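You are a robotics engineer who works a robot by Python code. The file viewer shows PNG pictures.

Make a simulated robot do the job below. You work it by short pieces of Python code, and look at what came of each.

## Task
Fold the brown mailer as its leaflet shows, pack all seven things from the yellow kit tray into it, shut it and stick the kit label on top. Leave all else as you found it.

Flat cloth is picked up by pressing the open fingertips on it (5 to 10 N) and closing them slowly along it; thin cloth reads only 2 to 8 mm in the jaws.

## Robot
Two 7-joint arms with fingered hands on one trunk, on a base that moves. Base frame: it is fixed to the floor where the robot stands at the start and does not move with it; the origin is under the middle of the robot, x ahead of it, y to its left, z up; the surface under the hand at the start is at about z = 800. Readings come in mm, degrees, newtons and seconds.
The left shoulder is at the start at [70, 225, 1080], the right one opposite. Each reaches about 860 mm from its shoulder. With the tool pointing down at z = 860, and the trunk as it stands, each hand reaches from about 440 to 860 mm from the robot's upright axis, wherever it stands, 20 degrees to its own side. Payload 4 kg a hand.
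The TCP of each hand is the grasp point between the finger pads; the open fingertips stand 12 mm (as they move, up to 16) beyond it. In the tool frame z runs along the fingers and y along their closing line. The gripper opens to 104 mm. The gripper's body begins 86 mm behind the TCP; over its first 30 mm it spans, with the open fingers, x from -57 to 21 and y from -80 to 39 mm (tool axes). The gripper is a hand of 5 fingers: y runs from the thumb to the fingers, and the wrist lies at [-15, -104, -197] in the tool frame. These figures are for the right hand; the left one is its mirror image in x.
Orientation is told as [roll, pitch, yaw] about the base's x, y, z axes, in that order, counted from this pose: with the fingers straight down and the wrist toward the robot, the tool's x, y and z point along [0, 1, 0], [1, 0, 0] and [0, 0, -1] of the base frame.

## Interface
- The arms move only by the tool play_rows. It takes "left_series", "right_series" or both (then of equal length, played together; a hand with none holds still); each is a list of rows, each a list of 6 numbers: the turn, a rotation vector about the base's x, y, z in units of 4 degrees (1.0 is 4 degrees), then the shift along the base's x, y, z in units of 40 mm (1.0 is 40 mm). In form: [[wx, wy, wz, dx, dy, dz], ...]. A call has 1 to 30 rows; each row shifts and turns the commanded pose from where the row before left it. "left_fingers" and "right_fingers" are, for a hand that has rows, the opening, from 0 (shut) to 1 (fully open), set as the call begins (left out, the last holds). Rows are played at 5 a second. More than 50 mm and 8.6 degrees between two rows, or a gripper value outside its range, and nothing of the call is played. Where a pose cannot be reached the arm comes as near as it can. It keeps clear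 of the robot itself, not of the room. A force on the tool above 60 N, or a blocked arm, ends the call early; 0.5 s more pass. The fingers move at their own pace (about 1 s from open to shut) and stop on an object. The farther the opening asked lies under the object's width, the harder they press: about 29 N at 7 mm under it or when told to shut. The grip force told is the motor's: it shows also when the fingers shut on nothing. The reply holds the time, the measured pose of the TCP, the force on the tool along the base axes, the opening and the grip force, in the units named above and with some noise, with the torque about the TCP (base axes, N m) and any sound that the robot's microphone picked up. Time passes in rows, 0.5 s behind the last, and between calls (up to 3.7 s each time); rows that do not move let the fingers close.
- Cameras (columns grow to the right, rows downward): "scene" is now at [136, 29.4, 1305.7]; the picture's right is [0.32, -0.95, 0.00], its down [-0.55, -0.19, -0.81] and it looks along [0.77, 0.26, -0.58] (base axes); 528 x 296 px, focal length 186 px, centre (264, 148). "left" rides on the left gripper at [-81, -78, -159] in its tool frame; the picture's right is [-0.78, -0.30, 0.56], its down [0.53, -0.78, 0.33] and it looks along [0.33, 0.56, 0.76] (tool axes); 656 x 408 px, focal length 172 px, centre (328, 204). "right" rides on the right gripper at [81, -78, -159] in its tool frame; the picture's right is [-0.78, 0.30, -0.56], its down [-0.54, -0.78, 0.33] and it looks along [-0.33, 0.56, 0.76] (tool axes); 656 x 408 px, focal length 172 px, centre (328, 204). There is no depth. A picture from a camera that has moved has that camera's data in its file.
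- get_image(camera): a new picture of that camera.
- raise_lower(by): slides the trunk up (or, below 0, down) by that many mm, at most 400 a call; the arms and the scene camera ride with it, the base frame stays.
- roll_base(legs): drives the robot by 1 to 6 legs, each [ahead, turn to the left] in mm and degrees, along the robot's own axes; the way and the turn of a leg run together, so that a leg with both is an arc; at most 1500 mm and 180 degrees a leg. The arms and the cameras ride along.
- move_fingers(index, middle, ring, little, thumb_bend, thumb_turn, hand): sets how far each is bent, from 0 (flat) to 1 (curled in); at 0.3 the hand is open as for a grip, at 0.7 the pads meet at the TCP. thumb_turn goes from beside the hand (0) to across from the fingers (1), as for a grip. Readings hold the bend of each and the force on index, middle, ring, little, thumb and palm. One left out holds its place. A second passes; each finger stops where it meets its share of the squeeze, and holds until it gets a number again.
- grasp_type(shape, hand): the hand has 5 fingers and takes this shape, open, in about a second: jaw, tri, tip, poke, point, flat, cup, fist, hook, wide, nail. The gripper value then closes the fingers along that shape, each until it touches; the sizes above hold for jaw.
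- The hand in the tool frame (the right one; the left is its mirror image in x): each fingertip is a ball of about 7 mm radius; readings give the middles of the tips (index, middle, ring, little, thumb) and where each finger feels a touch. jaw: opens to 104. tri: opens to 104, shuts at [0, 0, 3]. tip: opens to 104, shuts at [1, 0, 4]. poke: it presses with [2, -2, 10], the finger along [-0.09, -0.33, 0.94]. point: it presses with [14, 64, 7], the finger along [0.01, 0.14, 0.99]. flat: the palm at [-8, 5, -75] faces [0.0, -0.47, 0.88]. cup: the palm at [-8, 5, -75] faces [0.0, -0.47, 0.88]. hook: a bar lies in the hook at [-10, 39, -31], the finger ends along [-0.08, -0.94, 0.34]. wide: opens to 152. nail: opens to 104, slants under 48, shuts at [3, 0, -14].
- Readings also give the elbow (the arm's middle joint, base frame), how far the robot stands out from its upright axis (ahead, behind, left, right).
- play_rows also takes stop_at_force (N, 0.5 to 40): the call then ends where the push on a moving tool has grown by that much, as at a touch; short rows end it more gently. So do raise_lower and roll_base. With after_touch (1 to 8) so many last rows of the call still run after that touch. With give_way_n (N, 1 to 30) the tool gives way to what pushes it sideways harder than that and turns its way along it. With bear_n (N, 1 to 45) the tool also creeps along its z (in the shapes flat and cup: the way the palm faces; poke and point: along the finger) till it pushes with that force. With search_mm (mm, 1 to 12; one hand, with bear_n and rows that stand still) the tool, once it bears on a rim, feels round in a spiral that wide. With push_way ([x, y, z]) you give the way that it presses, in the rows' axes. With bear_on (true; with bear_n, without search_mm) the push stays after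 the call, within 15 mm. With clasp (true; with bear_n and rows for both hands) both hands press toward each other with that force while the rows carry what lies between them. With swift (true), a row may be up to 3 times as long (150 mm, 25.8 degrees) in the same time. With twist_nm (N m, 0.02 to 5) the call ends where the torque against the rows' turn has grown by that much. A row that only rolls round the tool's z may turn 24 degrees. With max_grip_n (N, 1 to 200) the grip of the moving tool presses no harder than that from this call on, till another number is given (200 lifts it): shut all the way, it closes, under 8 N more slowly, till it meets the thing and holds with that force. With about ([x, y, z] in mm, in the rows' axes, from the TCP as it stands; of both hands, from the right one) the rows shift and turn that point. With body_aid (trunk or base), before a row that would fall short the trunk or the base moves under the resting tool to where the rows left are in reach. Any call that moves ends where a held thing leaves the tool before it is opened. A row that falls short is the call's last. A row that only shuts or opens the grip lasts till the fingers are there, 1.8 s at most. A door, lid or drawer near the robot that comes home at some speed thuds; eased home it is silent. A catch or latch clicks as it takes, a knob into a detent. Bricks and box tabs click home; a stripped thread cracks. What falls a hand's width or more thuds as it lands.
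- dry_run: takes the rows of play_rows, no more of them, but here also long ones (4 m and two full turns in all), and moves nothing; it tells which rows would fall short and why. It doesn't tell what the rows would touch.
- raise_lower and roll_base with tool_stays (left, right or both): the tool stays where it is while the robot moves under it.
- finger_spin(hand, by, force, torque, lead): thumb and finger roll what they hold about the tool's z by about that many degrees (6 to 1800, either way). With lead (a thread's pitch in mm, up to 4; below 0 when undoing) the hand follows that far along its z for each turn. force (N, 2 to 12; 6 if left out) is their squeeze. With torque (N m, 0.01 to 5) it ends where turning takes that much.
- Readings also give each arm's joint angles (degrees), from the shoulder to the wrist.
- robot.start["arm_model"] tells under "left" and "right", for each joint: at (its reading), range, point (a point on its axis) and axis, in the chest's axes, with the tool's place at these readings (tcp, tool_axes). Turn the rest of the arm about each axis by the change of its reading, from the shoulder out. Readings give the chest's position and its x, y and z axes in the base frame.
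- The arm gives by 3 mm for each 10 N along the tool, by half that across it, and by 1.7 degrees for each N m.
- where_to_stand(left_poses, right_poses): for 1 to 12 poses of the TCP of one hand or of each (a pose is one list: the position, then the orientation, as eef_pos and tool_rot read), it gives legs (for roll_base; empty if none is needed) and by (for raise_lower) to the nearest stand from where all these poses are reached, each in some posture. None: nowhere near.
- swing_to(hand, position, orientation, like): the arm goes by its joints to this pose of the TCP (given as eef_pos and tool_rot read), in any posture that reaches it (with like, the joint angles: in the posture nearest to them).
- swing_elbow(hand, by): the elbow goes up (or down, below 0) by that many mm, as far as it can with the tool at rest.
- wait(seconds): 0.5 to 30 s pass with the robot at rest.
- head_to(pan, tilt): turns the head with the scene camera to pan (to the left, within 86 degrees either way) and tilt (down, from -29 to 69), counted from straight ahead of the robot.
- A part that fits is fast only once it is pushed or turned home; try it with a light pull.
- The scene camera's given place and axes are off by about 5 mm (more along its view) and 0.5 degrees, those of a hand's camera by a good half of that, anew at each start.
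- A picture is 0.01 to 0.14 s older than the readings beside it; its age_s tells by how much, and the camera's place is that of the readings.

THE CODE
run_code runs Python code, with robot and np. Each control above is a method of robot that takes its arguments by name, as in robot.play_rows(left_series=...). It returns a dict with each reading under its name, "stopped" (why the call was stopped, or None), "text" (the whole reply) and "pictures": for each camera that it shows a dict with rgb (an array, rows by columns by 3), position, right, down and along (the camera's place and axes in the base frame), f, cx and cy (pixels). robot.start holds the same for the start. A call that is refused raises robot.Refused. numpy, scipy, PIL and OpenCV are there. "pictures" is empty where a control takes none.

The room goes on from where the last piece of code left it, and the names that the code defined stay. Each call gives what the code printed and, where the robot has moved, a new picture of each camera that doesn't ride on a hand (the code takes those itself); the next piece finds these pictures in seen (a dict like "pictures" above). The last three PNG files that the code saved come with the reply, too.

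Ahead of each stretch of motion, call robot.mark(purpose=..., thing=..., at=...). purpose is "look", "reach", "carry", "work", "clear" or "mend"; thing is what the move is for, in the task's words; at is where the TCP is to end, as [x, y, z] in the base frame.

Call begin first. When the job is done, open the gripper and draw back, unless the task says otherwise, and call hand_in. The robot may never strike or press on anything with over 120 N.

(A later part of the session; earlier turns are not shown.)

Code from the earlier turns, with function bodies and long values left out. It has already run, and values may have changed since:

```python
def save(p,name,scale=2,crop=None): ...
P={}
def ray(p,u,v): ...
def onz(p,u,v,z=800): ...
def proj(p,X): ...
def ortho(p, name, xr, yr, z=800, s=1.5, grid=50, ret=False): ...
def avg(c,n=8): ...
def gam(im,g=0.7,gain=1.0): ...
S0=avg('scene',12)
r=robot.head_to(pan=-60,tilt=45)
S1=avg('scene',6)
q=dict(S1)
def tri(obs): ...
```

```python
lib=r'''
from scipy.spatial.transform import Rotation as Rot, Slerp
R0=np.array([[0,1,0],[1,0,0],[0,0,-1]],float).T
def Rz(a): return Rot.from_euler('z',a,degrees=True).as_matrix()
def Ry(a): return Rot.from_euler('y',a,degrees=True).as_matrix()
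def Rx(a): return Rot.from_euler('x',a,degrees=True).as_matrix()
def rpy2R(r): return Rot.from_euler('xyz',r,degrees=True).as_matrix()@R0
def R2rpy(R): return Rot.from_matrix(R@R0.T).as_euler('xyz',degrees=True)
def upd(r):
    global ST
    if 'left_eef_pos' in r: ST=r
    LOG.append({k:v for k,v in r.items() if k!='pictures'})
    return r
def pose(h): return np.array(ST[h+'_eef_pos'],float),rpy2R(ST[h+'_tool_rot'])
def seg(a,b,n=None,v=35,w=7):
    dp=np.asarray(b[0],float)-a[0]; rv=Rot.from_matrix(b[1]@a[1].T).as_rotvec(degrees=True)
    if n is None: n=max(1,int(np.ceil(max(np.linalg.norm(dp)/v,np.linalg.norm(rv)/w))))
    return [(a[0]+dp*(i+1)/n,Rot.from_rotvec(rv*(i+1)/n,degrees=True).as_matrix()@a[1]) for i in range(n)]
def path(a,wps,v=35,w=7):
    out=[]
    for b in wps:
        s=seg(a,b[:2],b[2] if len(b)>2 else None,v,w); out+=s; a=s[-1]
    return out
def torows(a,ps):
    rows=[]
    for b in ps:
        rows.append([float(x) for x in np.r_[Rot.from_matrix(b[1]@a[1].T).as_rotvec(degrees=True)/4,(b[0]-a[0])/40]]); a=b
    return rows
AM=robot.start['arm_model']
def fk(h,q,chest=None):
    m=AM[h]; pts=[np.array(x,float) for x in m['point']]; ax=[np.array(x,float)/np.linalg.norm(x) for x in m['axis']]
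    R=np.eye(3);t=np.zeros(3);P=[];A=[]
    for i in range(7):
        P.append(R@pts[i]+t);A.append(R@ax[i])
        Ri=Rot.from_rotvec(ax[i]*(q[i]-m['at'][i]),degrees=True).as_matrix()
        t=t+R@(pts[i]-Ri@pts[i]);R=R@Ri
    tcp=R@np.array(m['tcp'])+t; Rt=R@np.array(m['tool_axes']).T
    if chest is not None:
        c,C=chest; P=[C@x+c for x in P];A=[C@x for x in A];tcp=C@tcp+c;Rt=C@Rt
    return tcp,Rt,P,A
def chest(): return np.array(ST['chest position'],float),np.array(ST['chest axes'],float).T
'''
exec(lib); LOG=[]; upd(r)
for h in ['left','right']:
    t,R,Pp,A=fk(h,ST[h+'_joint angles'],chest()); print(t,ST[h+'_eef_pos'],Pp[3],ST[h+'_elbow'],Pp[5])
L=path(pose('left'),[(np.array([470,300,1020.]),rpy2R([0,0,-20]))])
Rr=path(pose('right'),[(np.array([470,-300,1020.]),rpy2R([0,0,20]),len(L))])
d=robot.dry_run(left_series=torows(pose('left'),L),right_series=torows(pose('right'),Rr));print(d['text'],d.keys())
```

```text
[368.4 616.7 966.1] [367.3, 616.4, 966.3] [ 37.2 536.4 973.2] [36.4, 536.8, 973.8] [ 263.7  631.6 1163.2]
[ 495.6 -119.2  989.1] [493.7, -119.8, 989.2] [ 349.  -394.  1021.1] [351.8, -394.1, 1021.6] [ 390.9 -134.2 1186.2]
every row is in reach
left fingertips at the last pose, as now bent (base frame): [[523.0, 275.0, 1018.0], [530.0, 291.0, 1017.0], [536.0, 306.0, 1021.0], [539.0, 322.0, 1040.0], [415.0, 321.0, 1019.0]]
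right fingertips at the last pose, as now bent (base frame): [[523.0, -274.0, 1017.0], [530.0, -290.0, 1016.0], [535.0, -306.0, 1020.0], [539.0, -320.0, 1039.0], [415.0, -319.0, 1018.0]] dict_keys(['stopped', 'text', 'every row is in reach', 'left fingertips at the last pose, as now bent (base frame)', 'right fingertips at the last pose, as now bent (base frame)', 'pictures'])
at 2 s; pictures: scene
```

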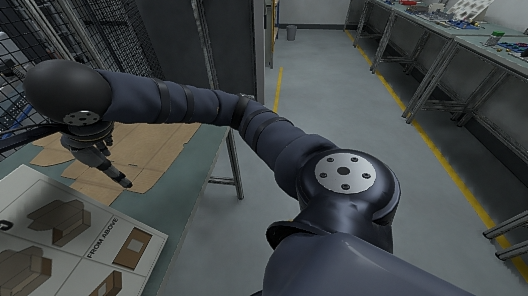

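```python
lib2=r'''
def brief(r,hs=('left','right')):
    print('t',r.get('time'),'stopped:',r.get('stopped'))
    for h in hs:
        print(h,'pos',r[h+'_eef_pos'],'rot',r[h+'_tool_rot'],'F',r[h+'_contact_force'],'T',r[h+'_torque'],'open',r[h+'_opening'],'grip',r[h+'_grasp_force'],'ff',r[h+'_finger forces'],'elb',r[h+'_elbow'])
    known=('time','left_','right_','trunk travel','robot x','stands out','chest','head pan')
    for l in r['text'].split('\n'):
        if not l.startswith(known) or any(k in l for k in ('touch','mean')): print('  >>',l)
def move(left=None,right=None,v=35,w=7,lf=None,rf=None,dry=False,quiet=False,start=None,**kw):
    S={}
    for h,wp in (('left',left),('right',right)):
        if wp is not None:
            a=(start or {}).get(h) or pose(h); S[h]=(a,path(a,wp,v,w))
    n=max(len(s[1]) for s in S.values())
    rows={}
    for h,(a,ps) in S.items():
        wp=left if h=='left' else right
        if len(ps)<n and len(wp)==1 and len(wp[0])==2: ps=seg(a,wp[0],n)
        rows[h]=torows(a,ps)+[[0.]*6]*(n-len(ps))
    if dry:
        for i in range(0,1):
            d=robot.dry_run(**{h+'_series':rows[h][:30] for h in rows}); print(n,d['text'])
        return d
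    for i in range(0,n,30):
        args={h+'_series':rows[h][i:i+30] for h in rows}
        if lf is not None: args['left_fingers']=lf
        if rf is not None: args['right_fingers']=rf
        r=upd(robot.play_rows(**args,**kw))
        if r['stopped']: break
    if not quiet: brief(r,tuple(S))
    return r
def A(*x): return np.array(x,float)
'''
exec(lib2)
robot.mark(purpose='reach',thing='brown mailer',at=[470,290,1145])
r=upd(robot.raise_lower(by=170)); brief(r)
r=move(left=[(A(460,290,1150),rpy2R([0,0,-15]))],right=[(A(460,-290,1150),rpy2R([0,0,15]))],v=40)
print(r['stands out'],r['left_joint angles'],r['right_joint angles'])
for c in ['left','right']:
    P[c+'1']=avg(c,4); save(P[c+'1'],c[0]+'.png',2)
```

```text
t 4.5 stopped: None
left pos [368.3, 617.4, 1134.9] rot [0.1, 0.2, 0.0] F [0.2, -0.8, -0.1] T [-0.03, -0.03, 0.02] open 103.7 grip 0.2 ff [0.0, 0.1, 0.0, 0.0, 0.1, 0.0] elb [34.9, 537.0, 1139.7]
right pos [494.4, -119.6, 1157.1] rot [-0.2, 0.0, 0.1] F [0.9, -0.7, -0.8] T [0.0, 0.04, 0.01] open 103.6 grip 0.1 ff [0.1, 0.1, 0.0, 0.1, 0.1, 0.0] elb [347.4, -395.3, 1193.3]
t 6.8 stopped: None
left pos [459.5, 287.1, 1151.5] rot [-0.1, 0.0, -15.0] F [0.3, -0.7, 0.4] T [0.0, 0.01, 0.0] open 103.7 grip 0.1 ff [0.0, 0.1, 0.1, 0.0, 0.0, 0.1] elb [132.8, 540.6, 1334.5]
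right pos [460.1, -290.8, 1152.2] rot [0.1, 0.0, 14.7] F [0.8, -0.2, 0.9] T [-0.01, -0.03, 0.0] open 103.6 grip 0.0 ff [0.1, 0.0, 0.0, 0.0, 0.0, 0.0] elb [171.4, -538.6, 1225.3]
  >> left joints allow a turn about the tool's z of: [200.0, -140.0]
  >> right joints allow a turn about the tool's z of: [150.0, -200.0]
[539.0, 270.0, 613.0, 616.0] [-28.4, 105.8, 41.5, 126.2, 87.9, -59.9, 36.0] [66.3, 74.2, -42.7, 126.1, 78.4, -82.7, 33.4]
at 7 s; pictures: scene, l.png, r.png
```

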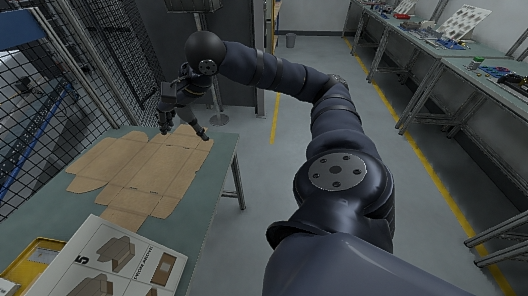

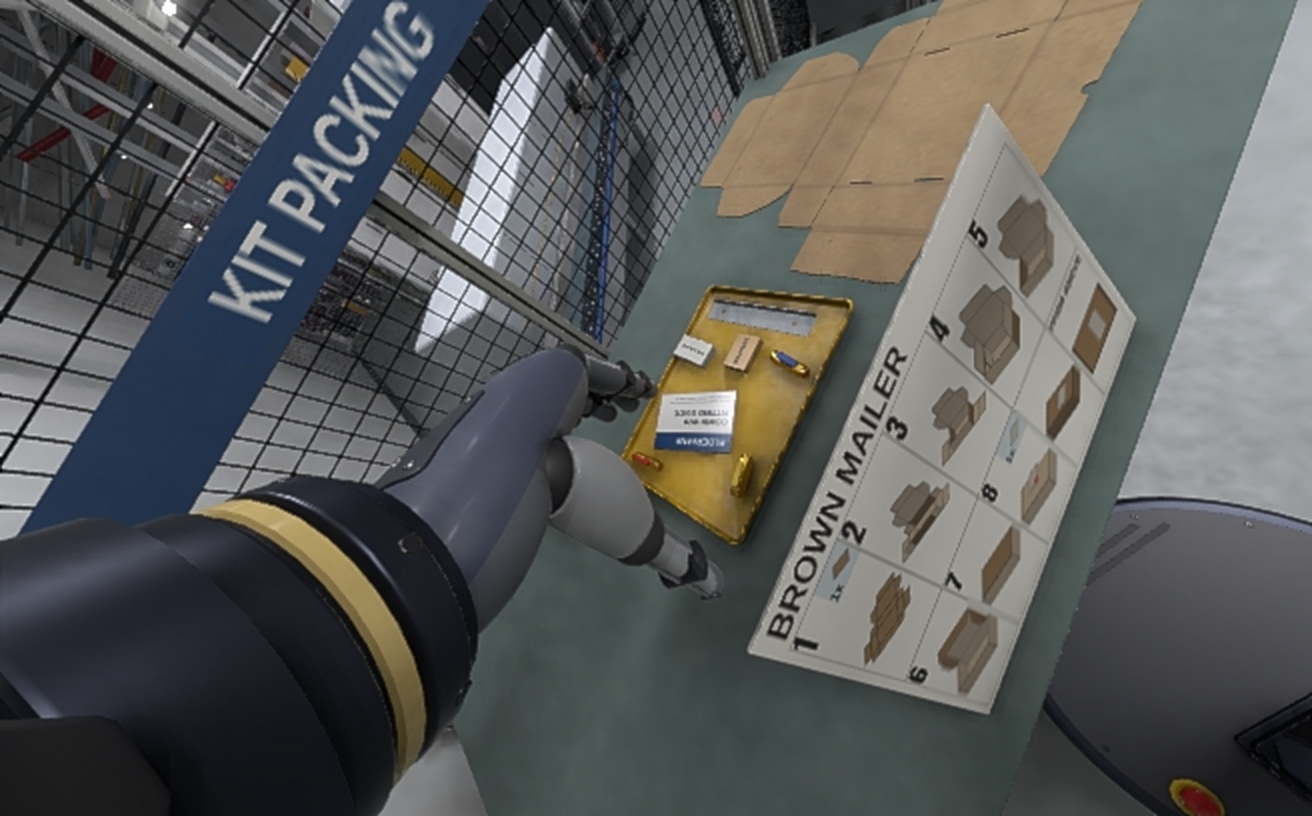

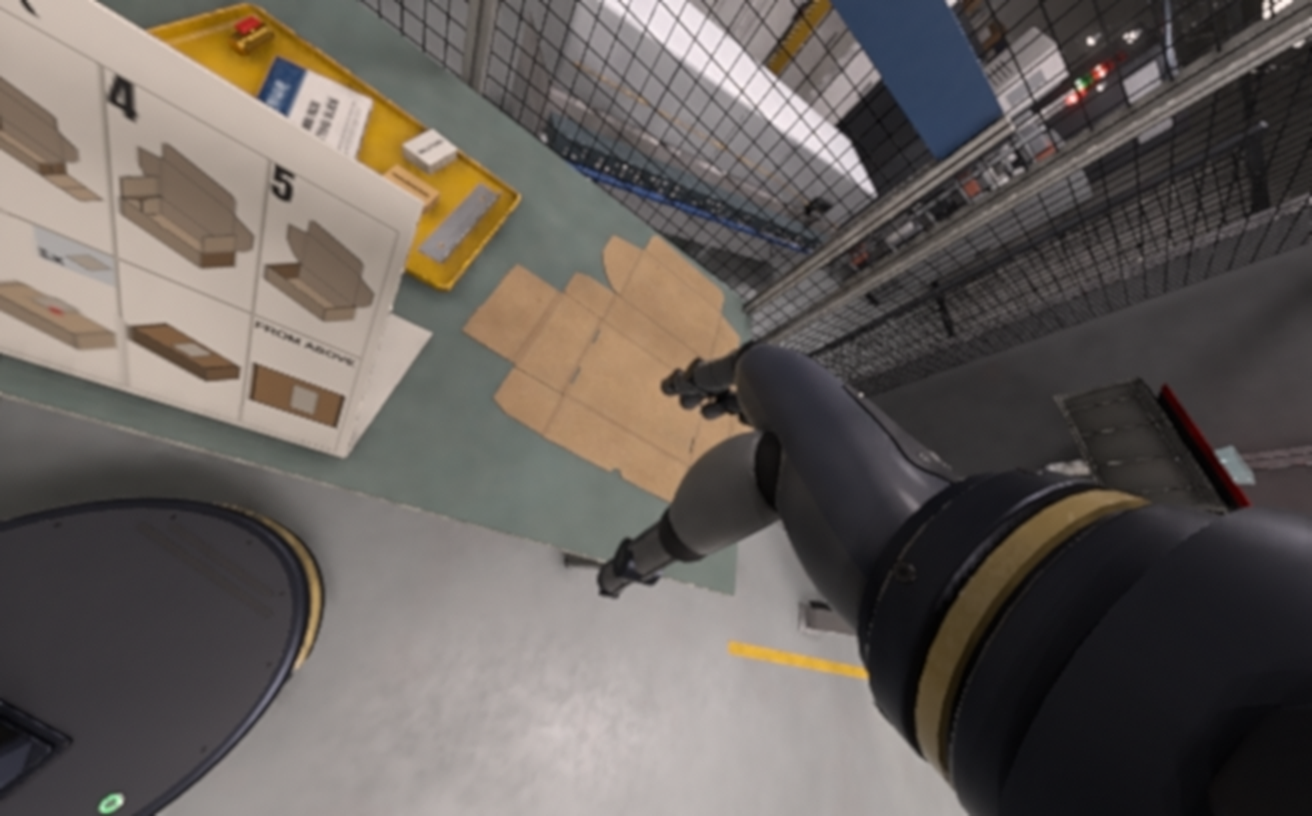

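```python
def xf(p,F):
    # camera expressed in frame F=(origin,R)
    o,R=F;q=dict(p);q['position']=R.T@(p['position']-o)
    for k in ('right','down','along'): q[k]=R.T@p[k]
    return q
TF=(A(0,0,0),Rz(22))
S2=avg('scene',6)
ortho(xf(P['left1'],TF),'a.png',(250,1150),(-1050,350),s=1.1,grid=100)
ortho(xf(P['right1'],TF),'b.png',(250,1150),(-1050,350),s=1.1,grid=100)
ortho(xf(S2,TF),'c.png',(250,1150),(-1050,350),s=1.1,grid=100)
```

```text
at 7 s; pictures: a.png, b.png, c.png
```

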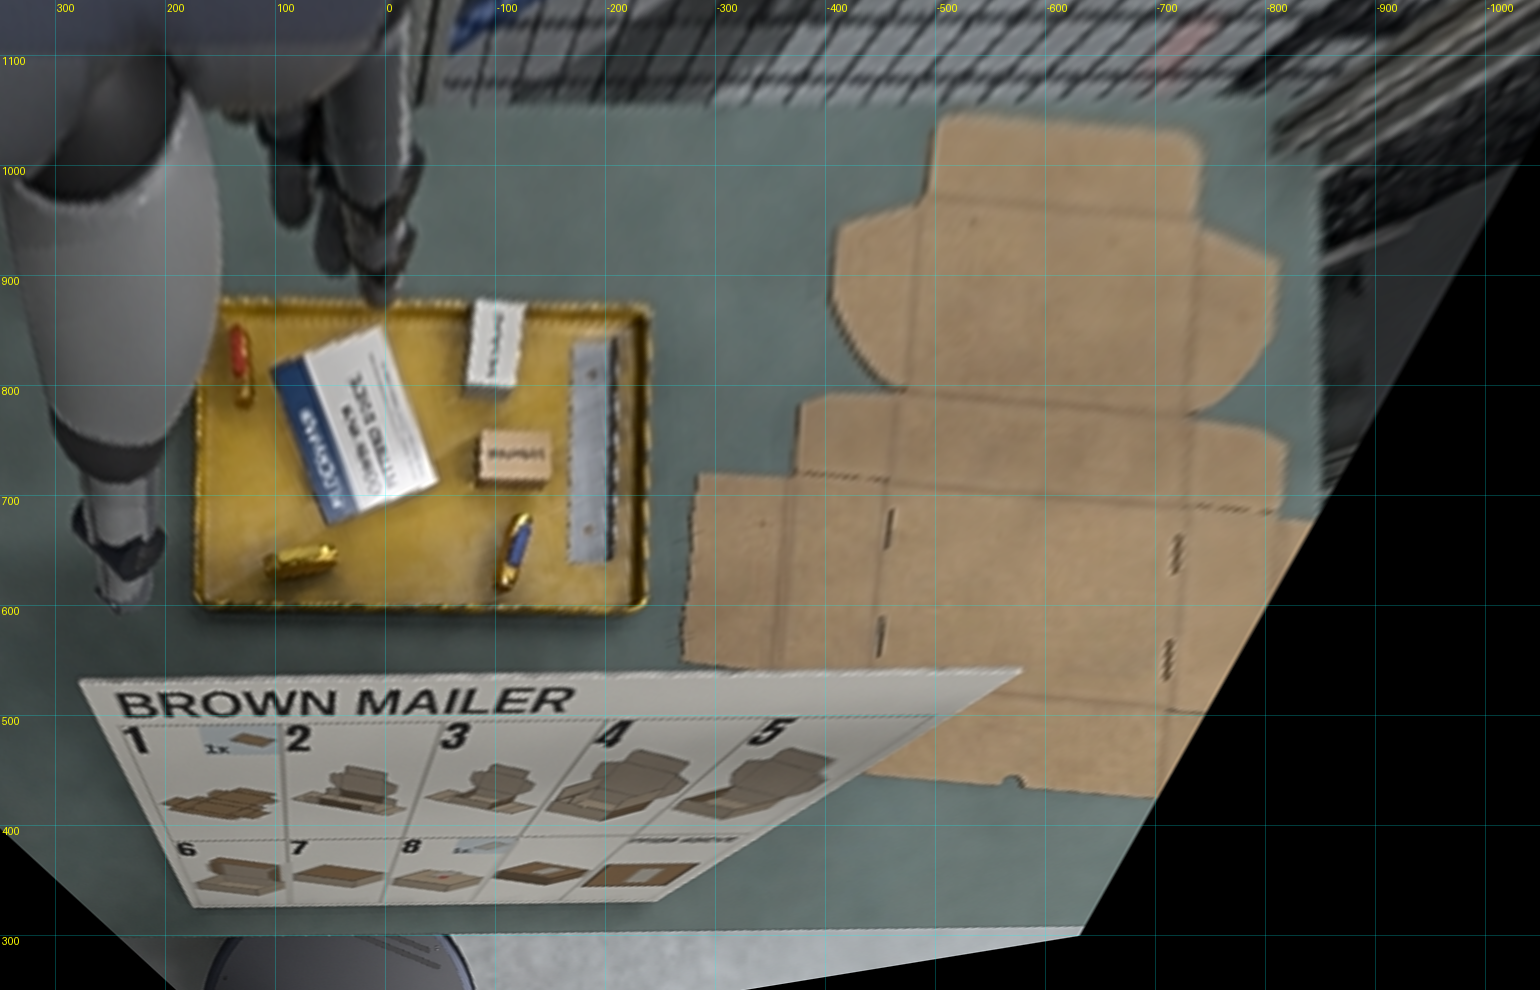

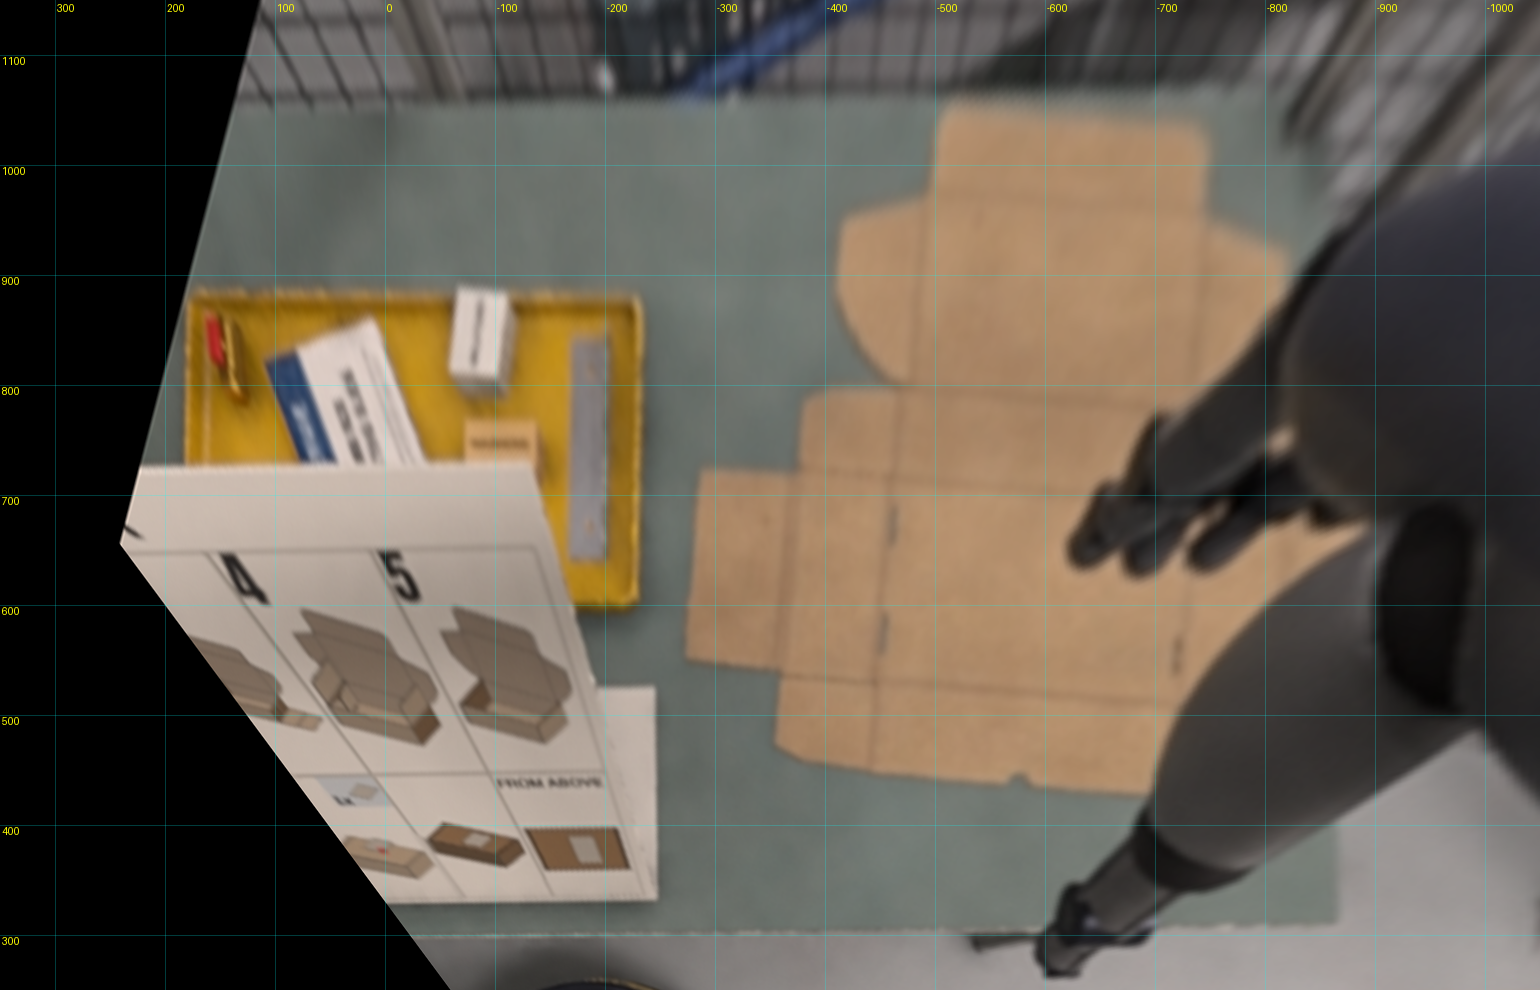

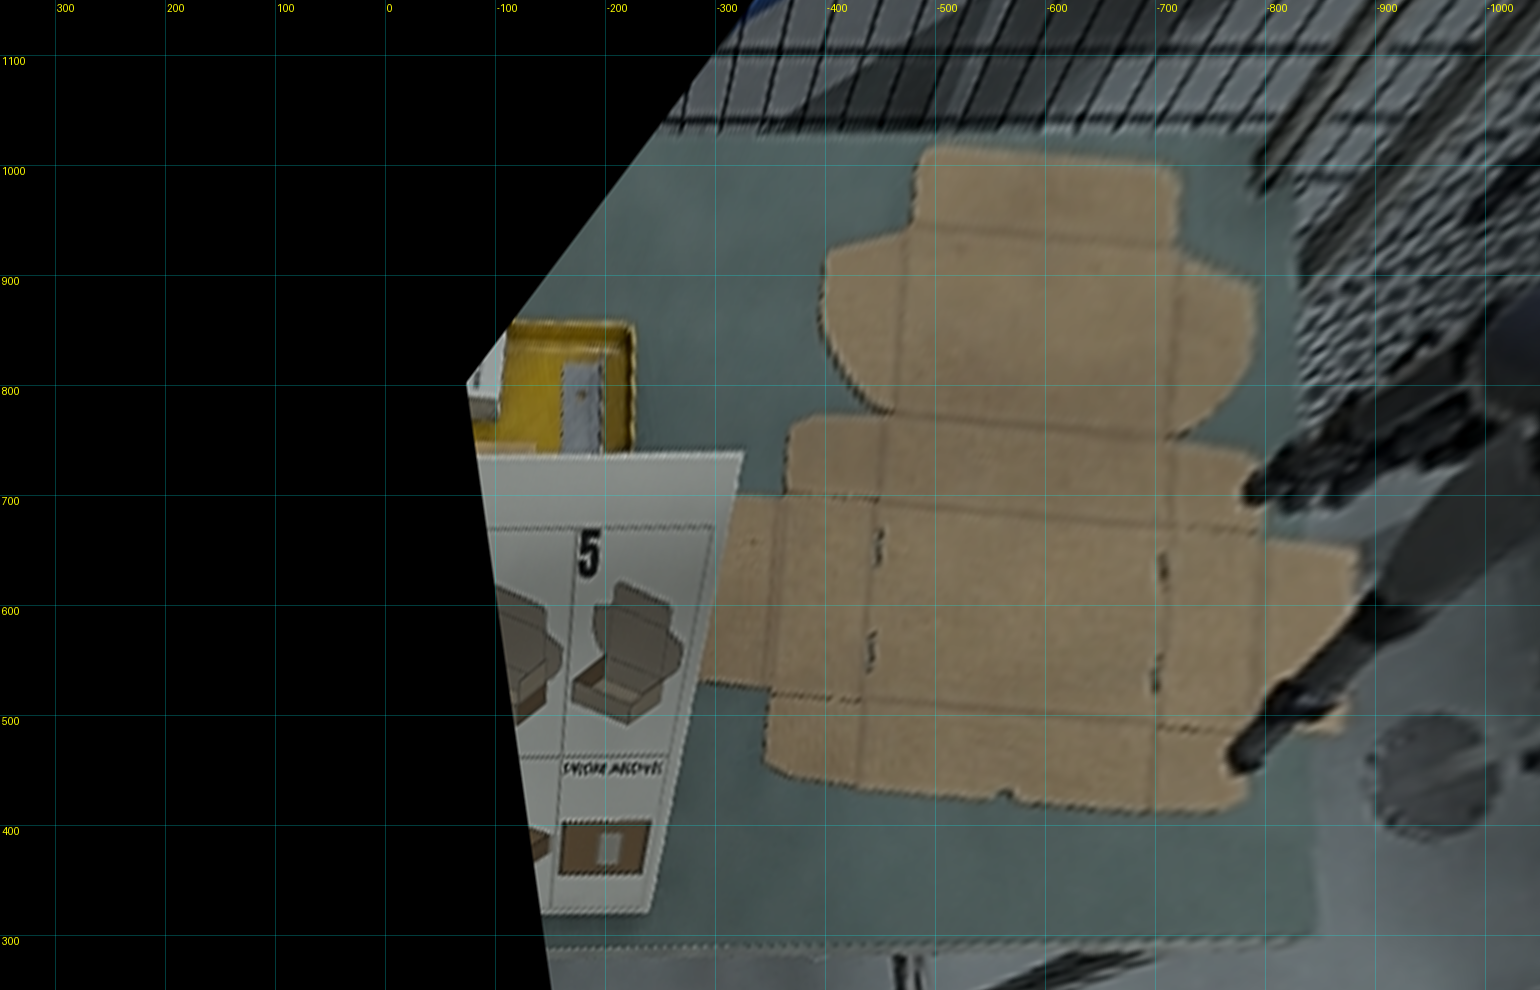

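```python
robot.mark(purpose='reach',thing='brown mailer',at=[620,-65,1150])
r=upd(robot.roll_base(legs=[[0,-60.6],[547,0],[0,77.9]])); brief(r); print(r['robot x, y, heading'])
r=upd(robot.head_to(pan=0,tilt=52))
V={}
def snap(tag,cams=('scene','left','right'),n=4):
    for c in cams:
        p=avg(c,n); p['st']={k:v for k,v in ST.items() if k not in('pictures','text')}; V[tag+'_'+c]=p
snap('v3')
for c in ['left','right']: save(V['v3_'+c],c[0]+'.png',2)
q=dict(V['v3_scene']);q['rgb']=gam(q['rgb'],0.8,1.2);save(q,'s.png',3)
```

```text
t 16.1 stopped: None
left pos [622.8, -69.5, 1150.9] rot [-0.2, -0.3, 2.3] F [0.0, -0.1, 1.1] T [0.02, -0.03, 0.04] open 103.7 grip 0.1 ff [0.0, 0.0, 0.0, 0.0, 0.0, 0.0] elb [235.2, 74.3, 1333.4]
right pos [796.4, -622.3, 1153.1] rot [0.1, 0.0, 31.8] F [0.1, -0.6, 0.4] T [0.01, -0.02, 0.03] open 103.6 grip 0.1 ff [0.1, 0.1, 0.1, 0.1, 0.0, 0.1] elb [589.9, -944.4, 1226.5]
[271.3, -478.7, 17.3]
at 18 s; pictures: scene, l.png, r.png, s.png
```

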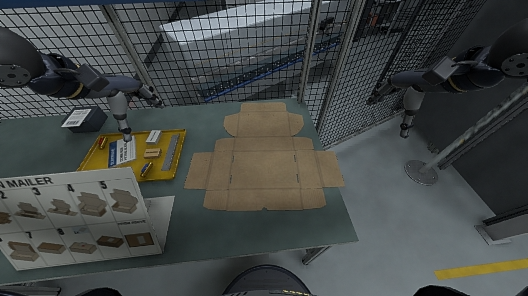

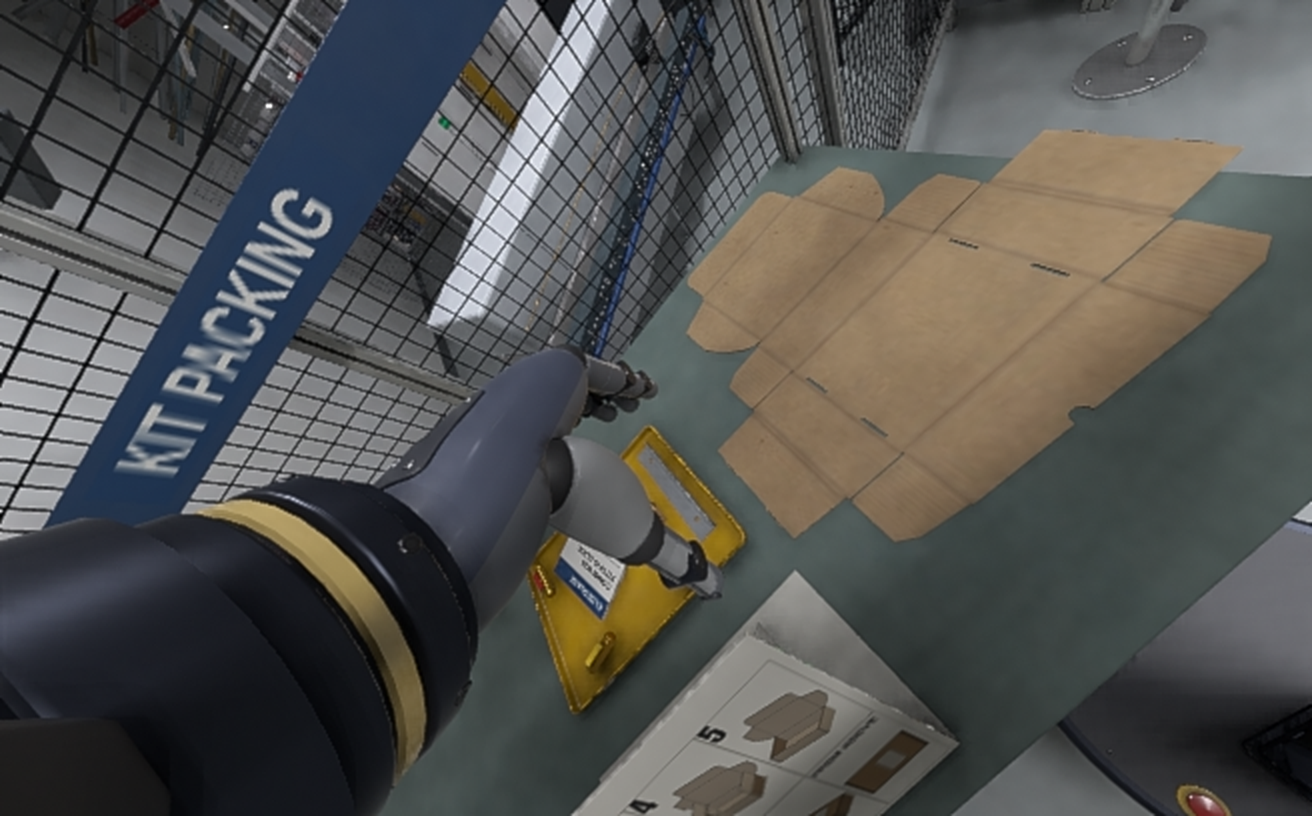

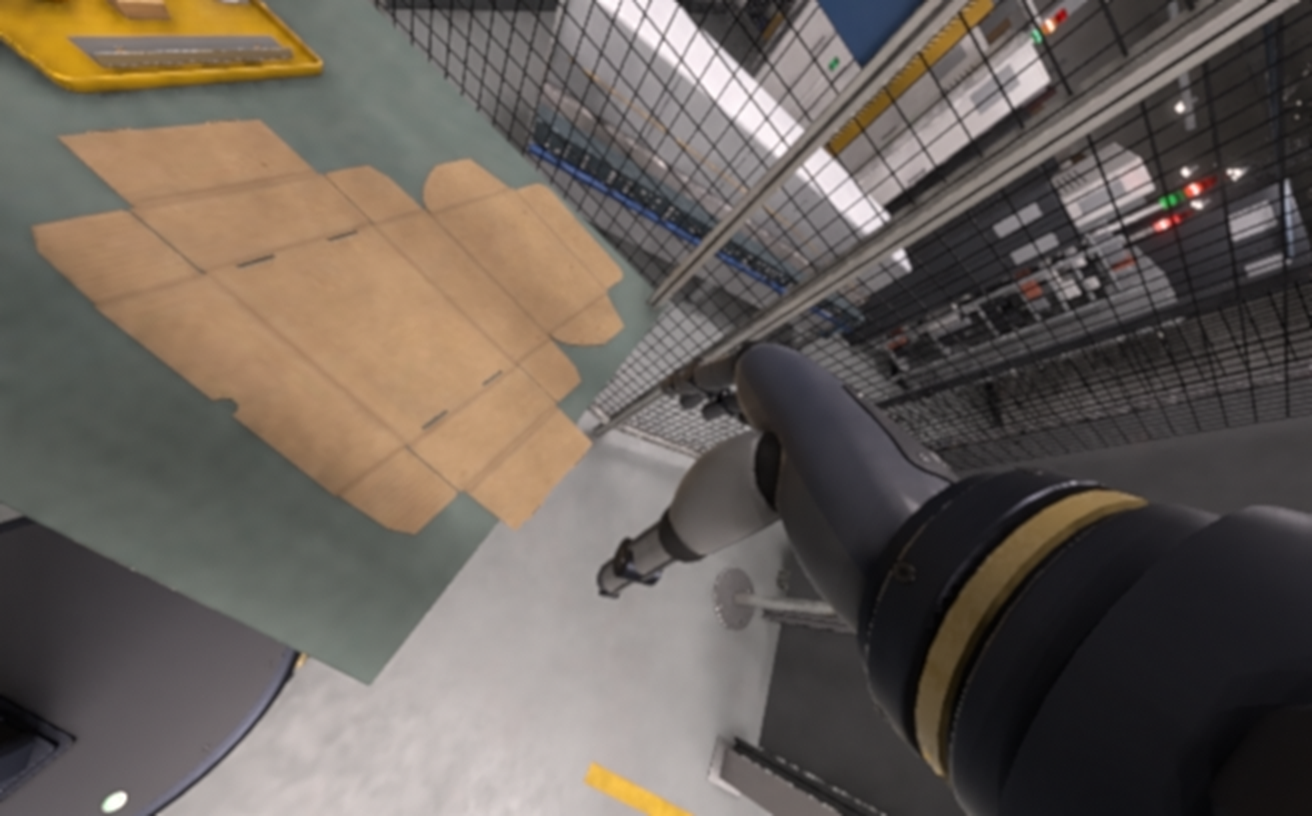

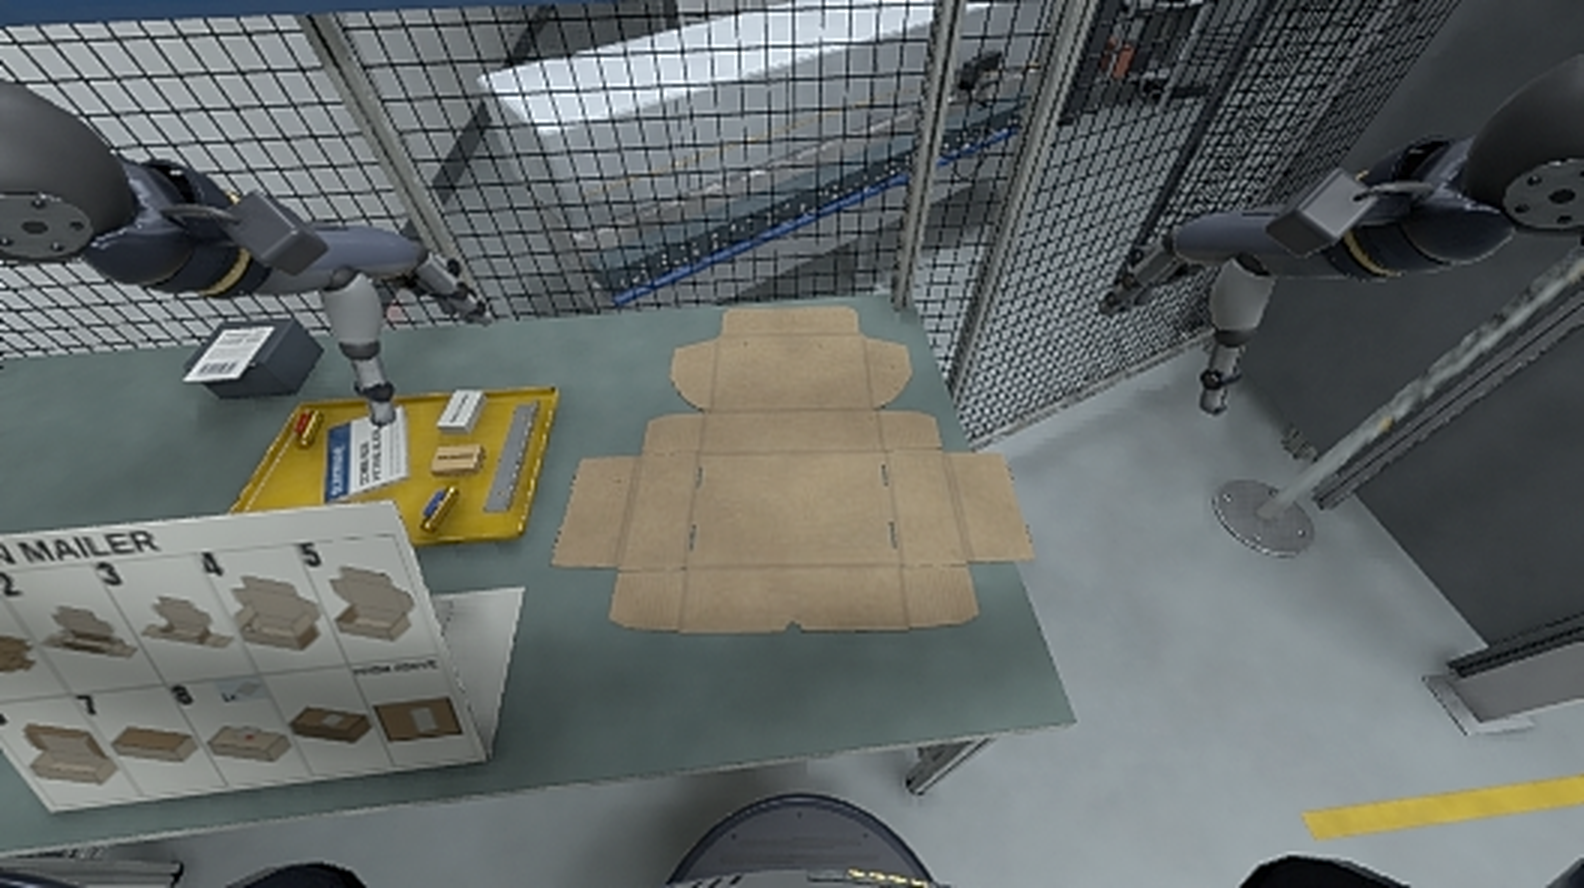

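```python
c0=Rz(22)@A(612,-588,0); BF=(c0,Rz(17.3))
ortho(xf(V['v3_left'],BF),'a.png',(-220,480),(-360,360),s=1.8,grid=50)
ortho(xf(V['v3_right'],BF),'b.png',(-220,480),(-360,360),s=1.8,grid=50)
ortho(xf(V['v3_scene'],BF),'c.png',(-220,480),(-360,360),s=1.8,grid=50)
print(c0)
```

```text
[ 787.7 -315.9    0. ]
at 18 s; pictures: a.png, b.png, c.png
```

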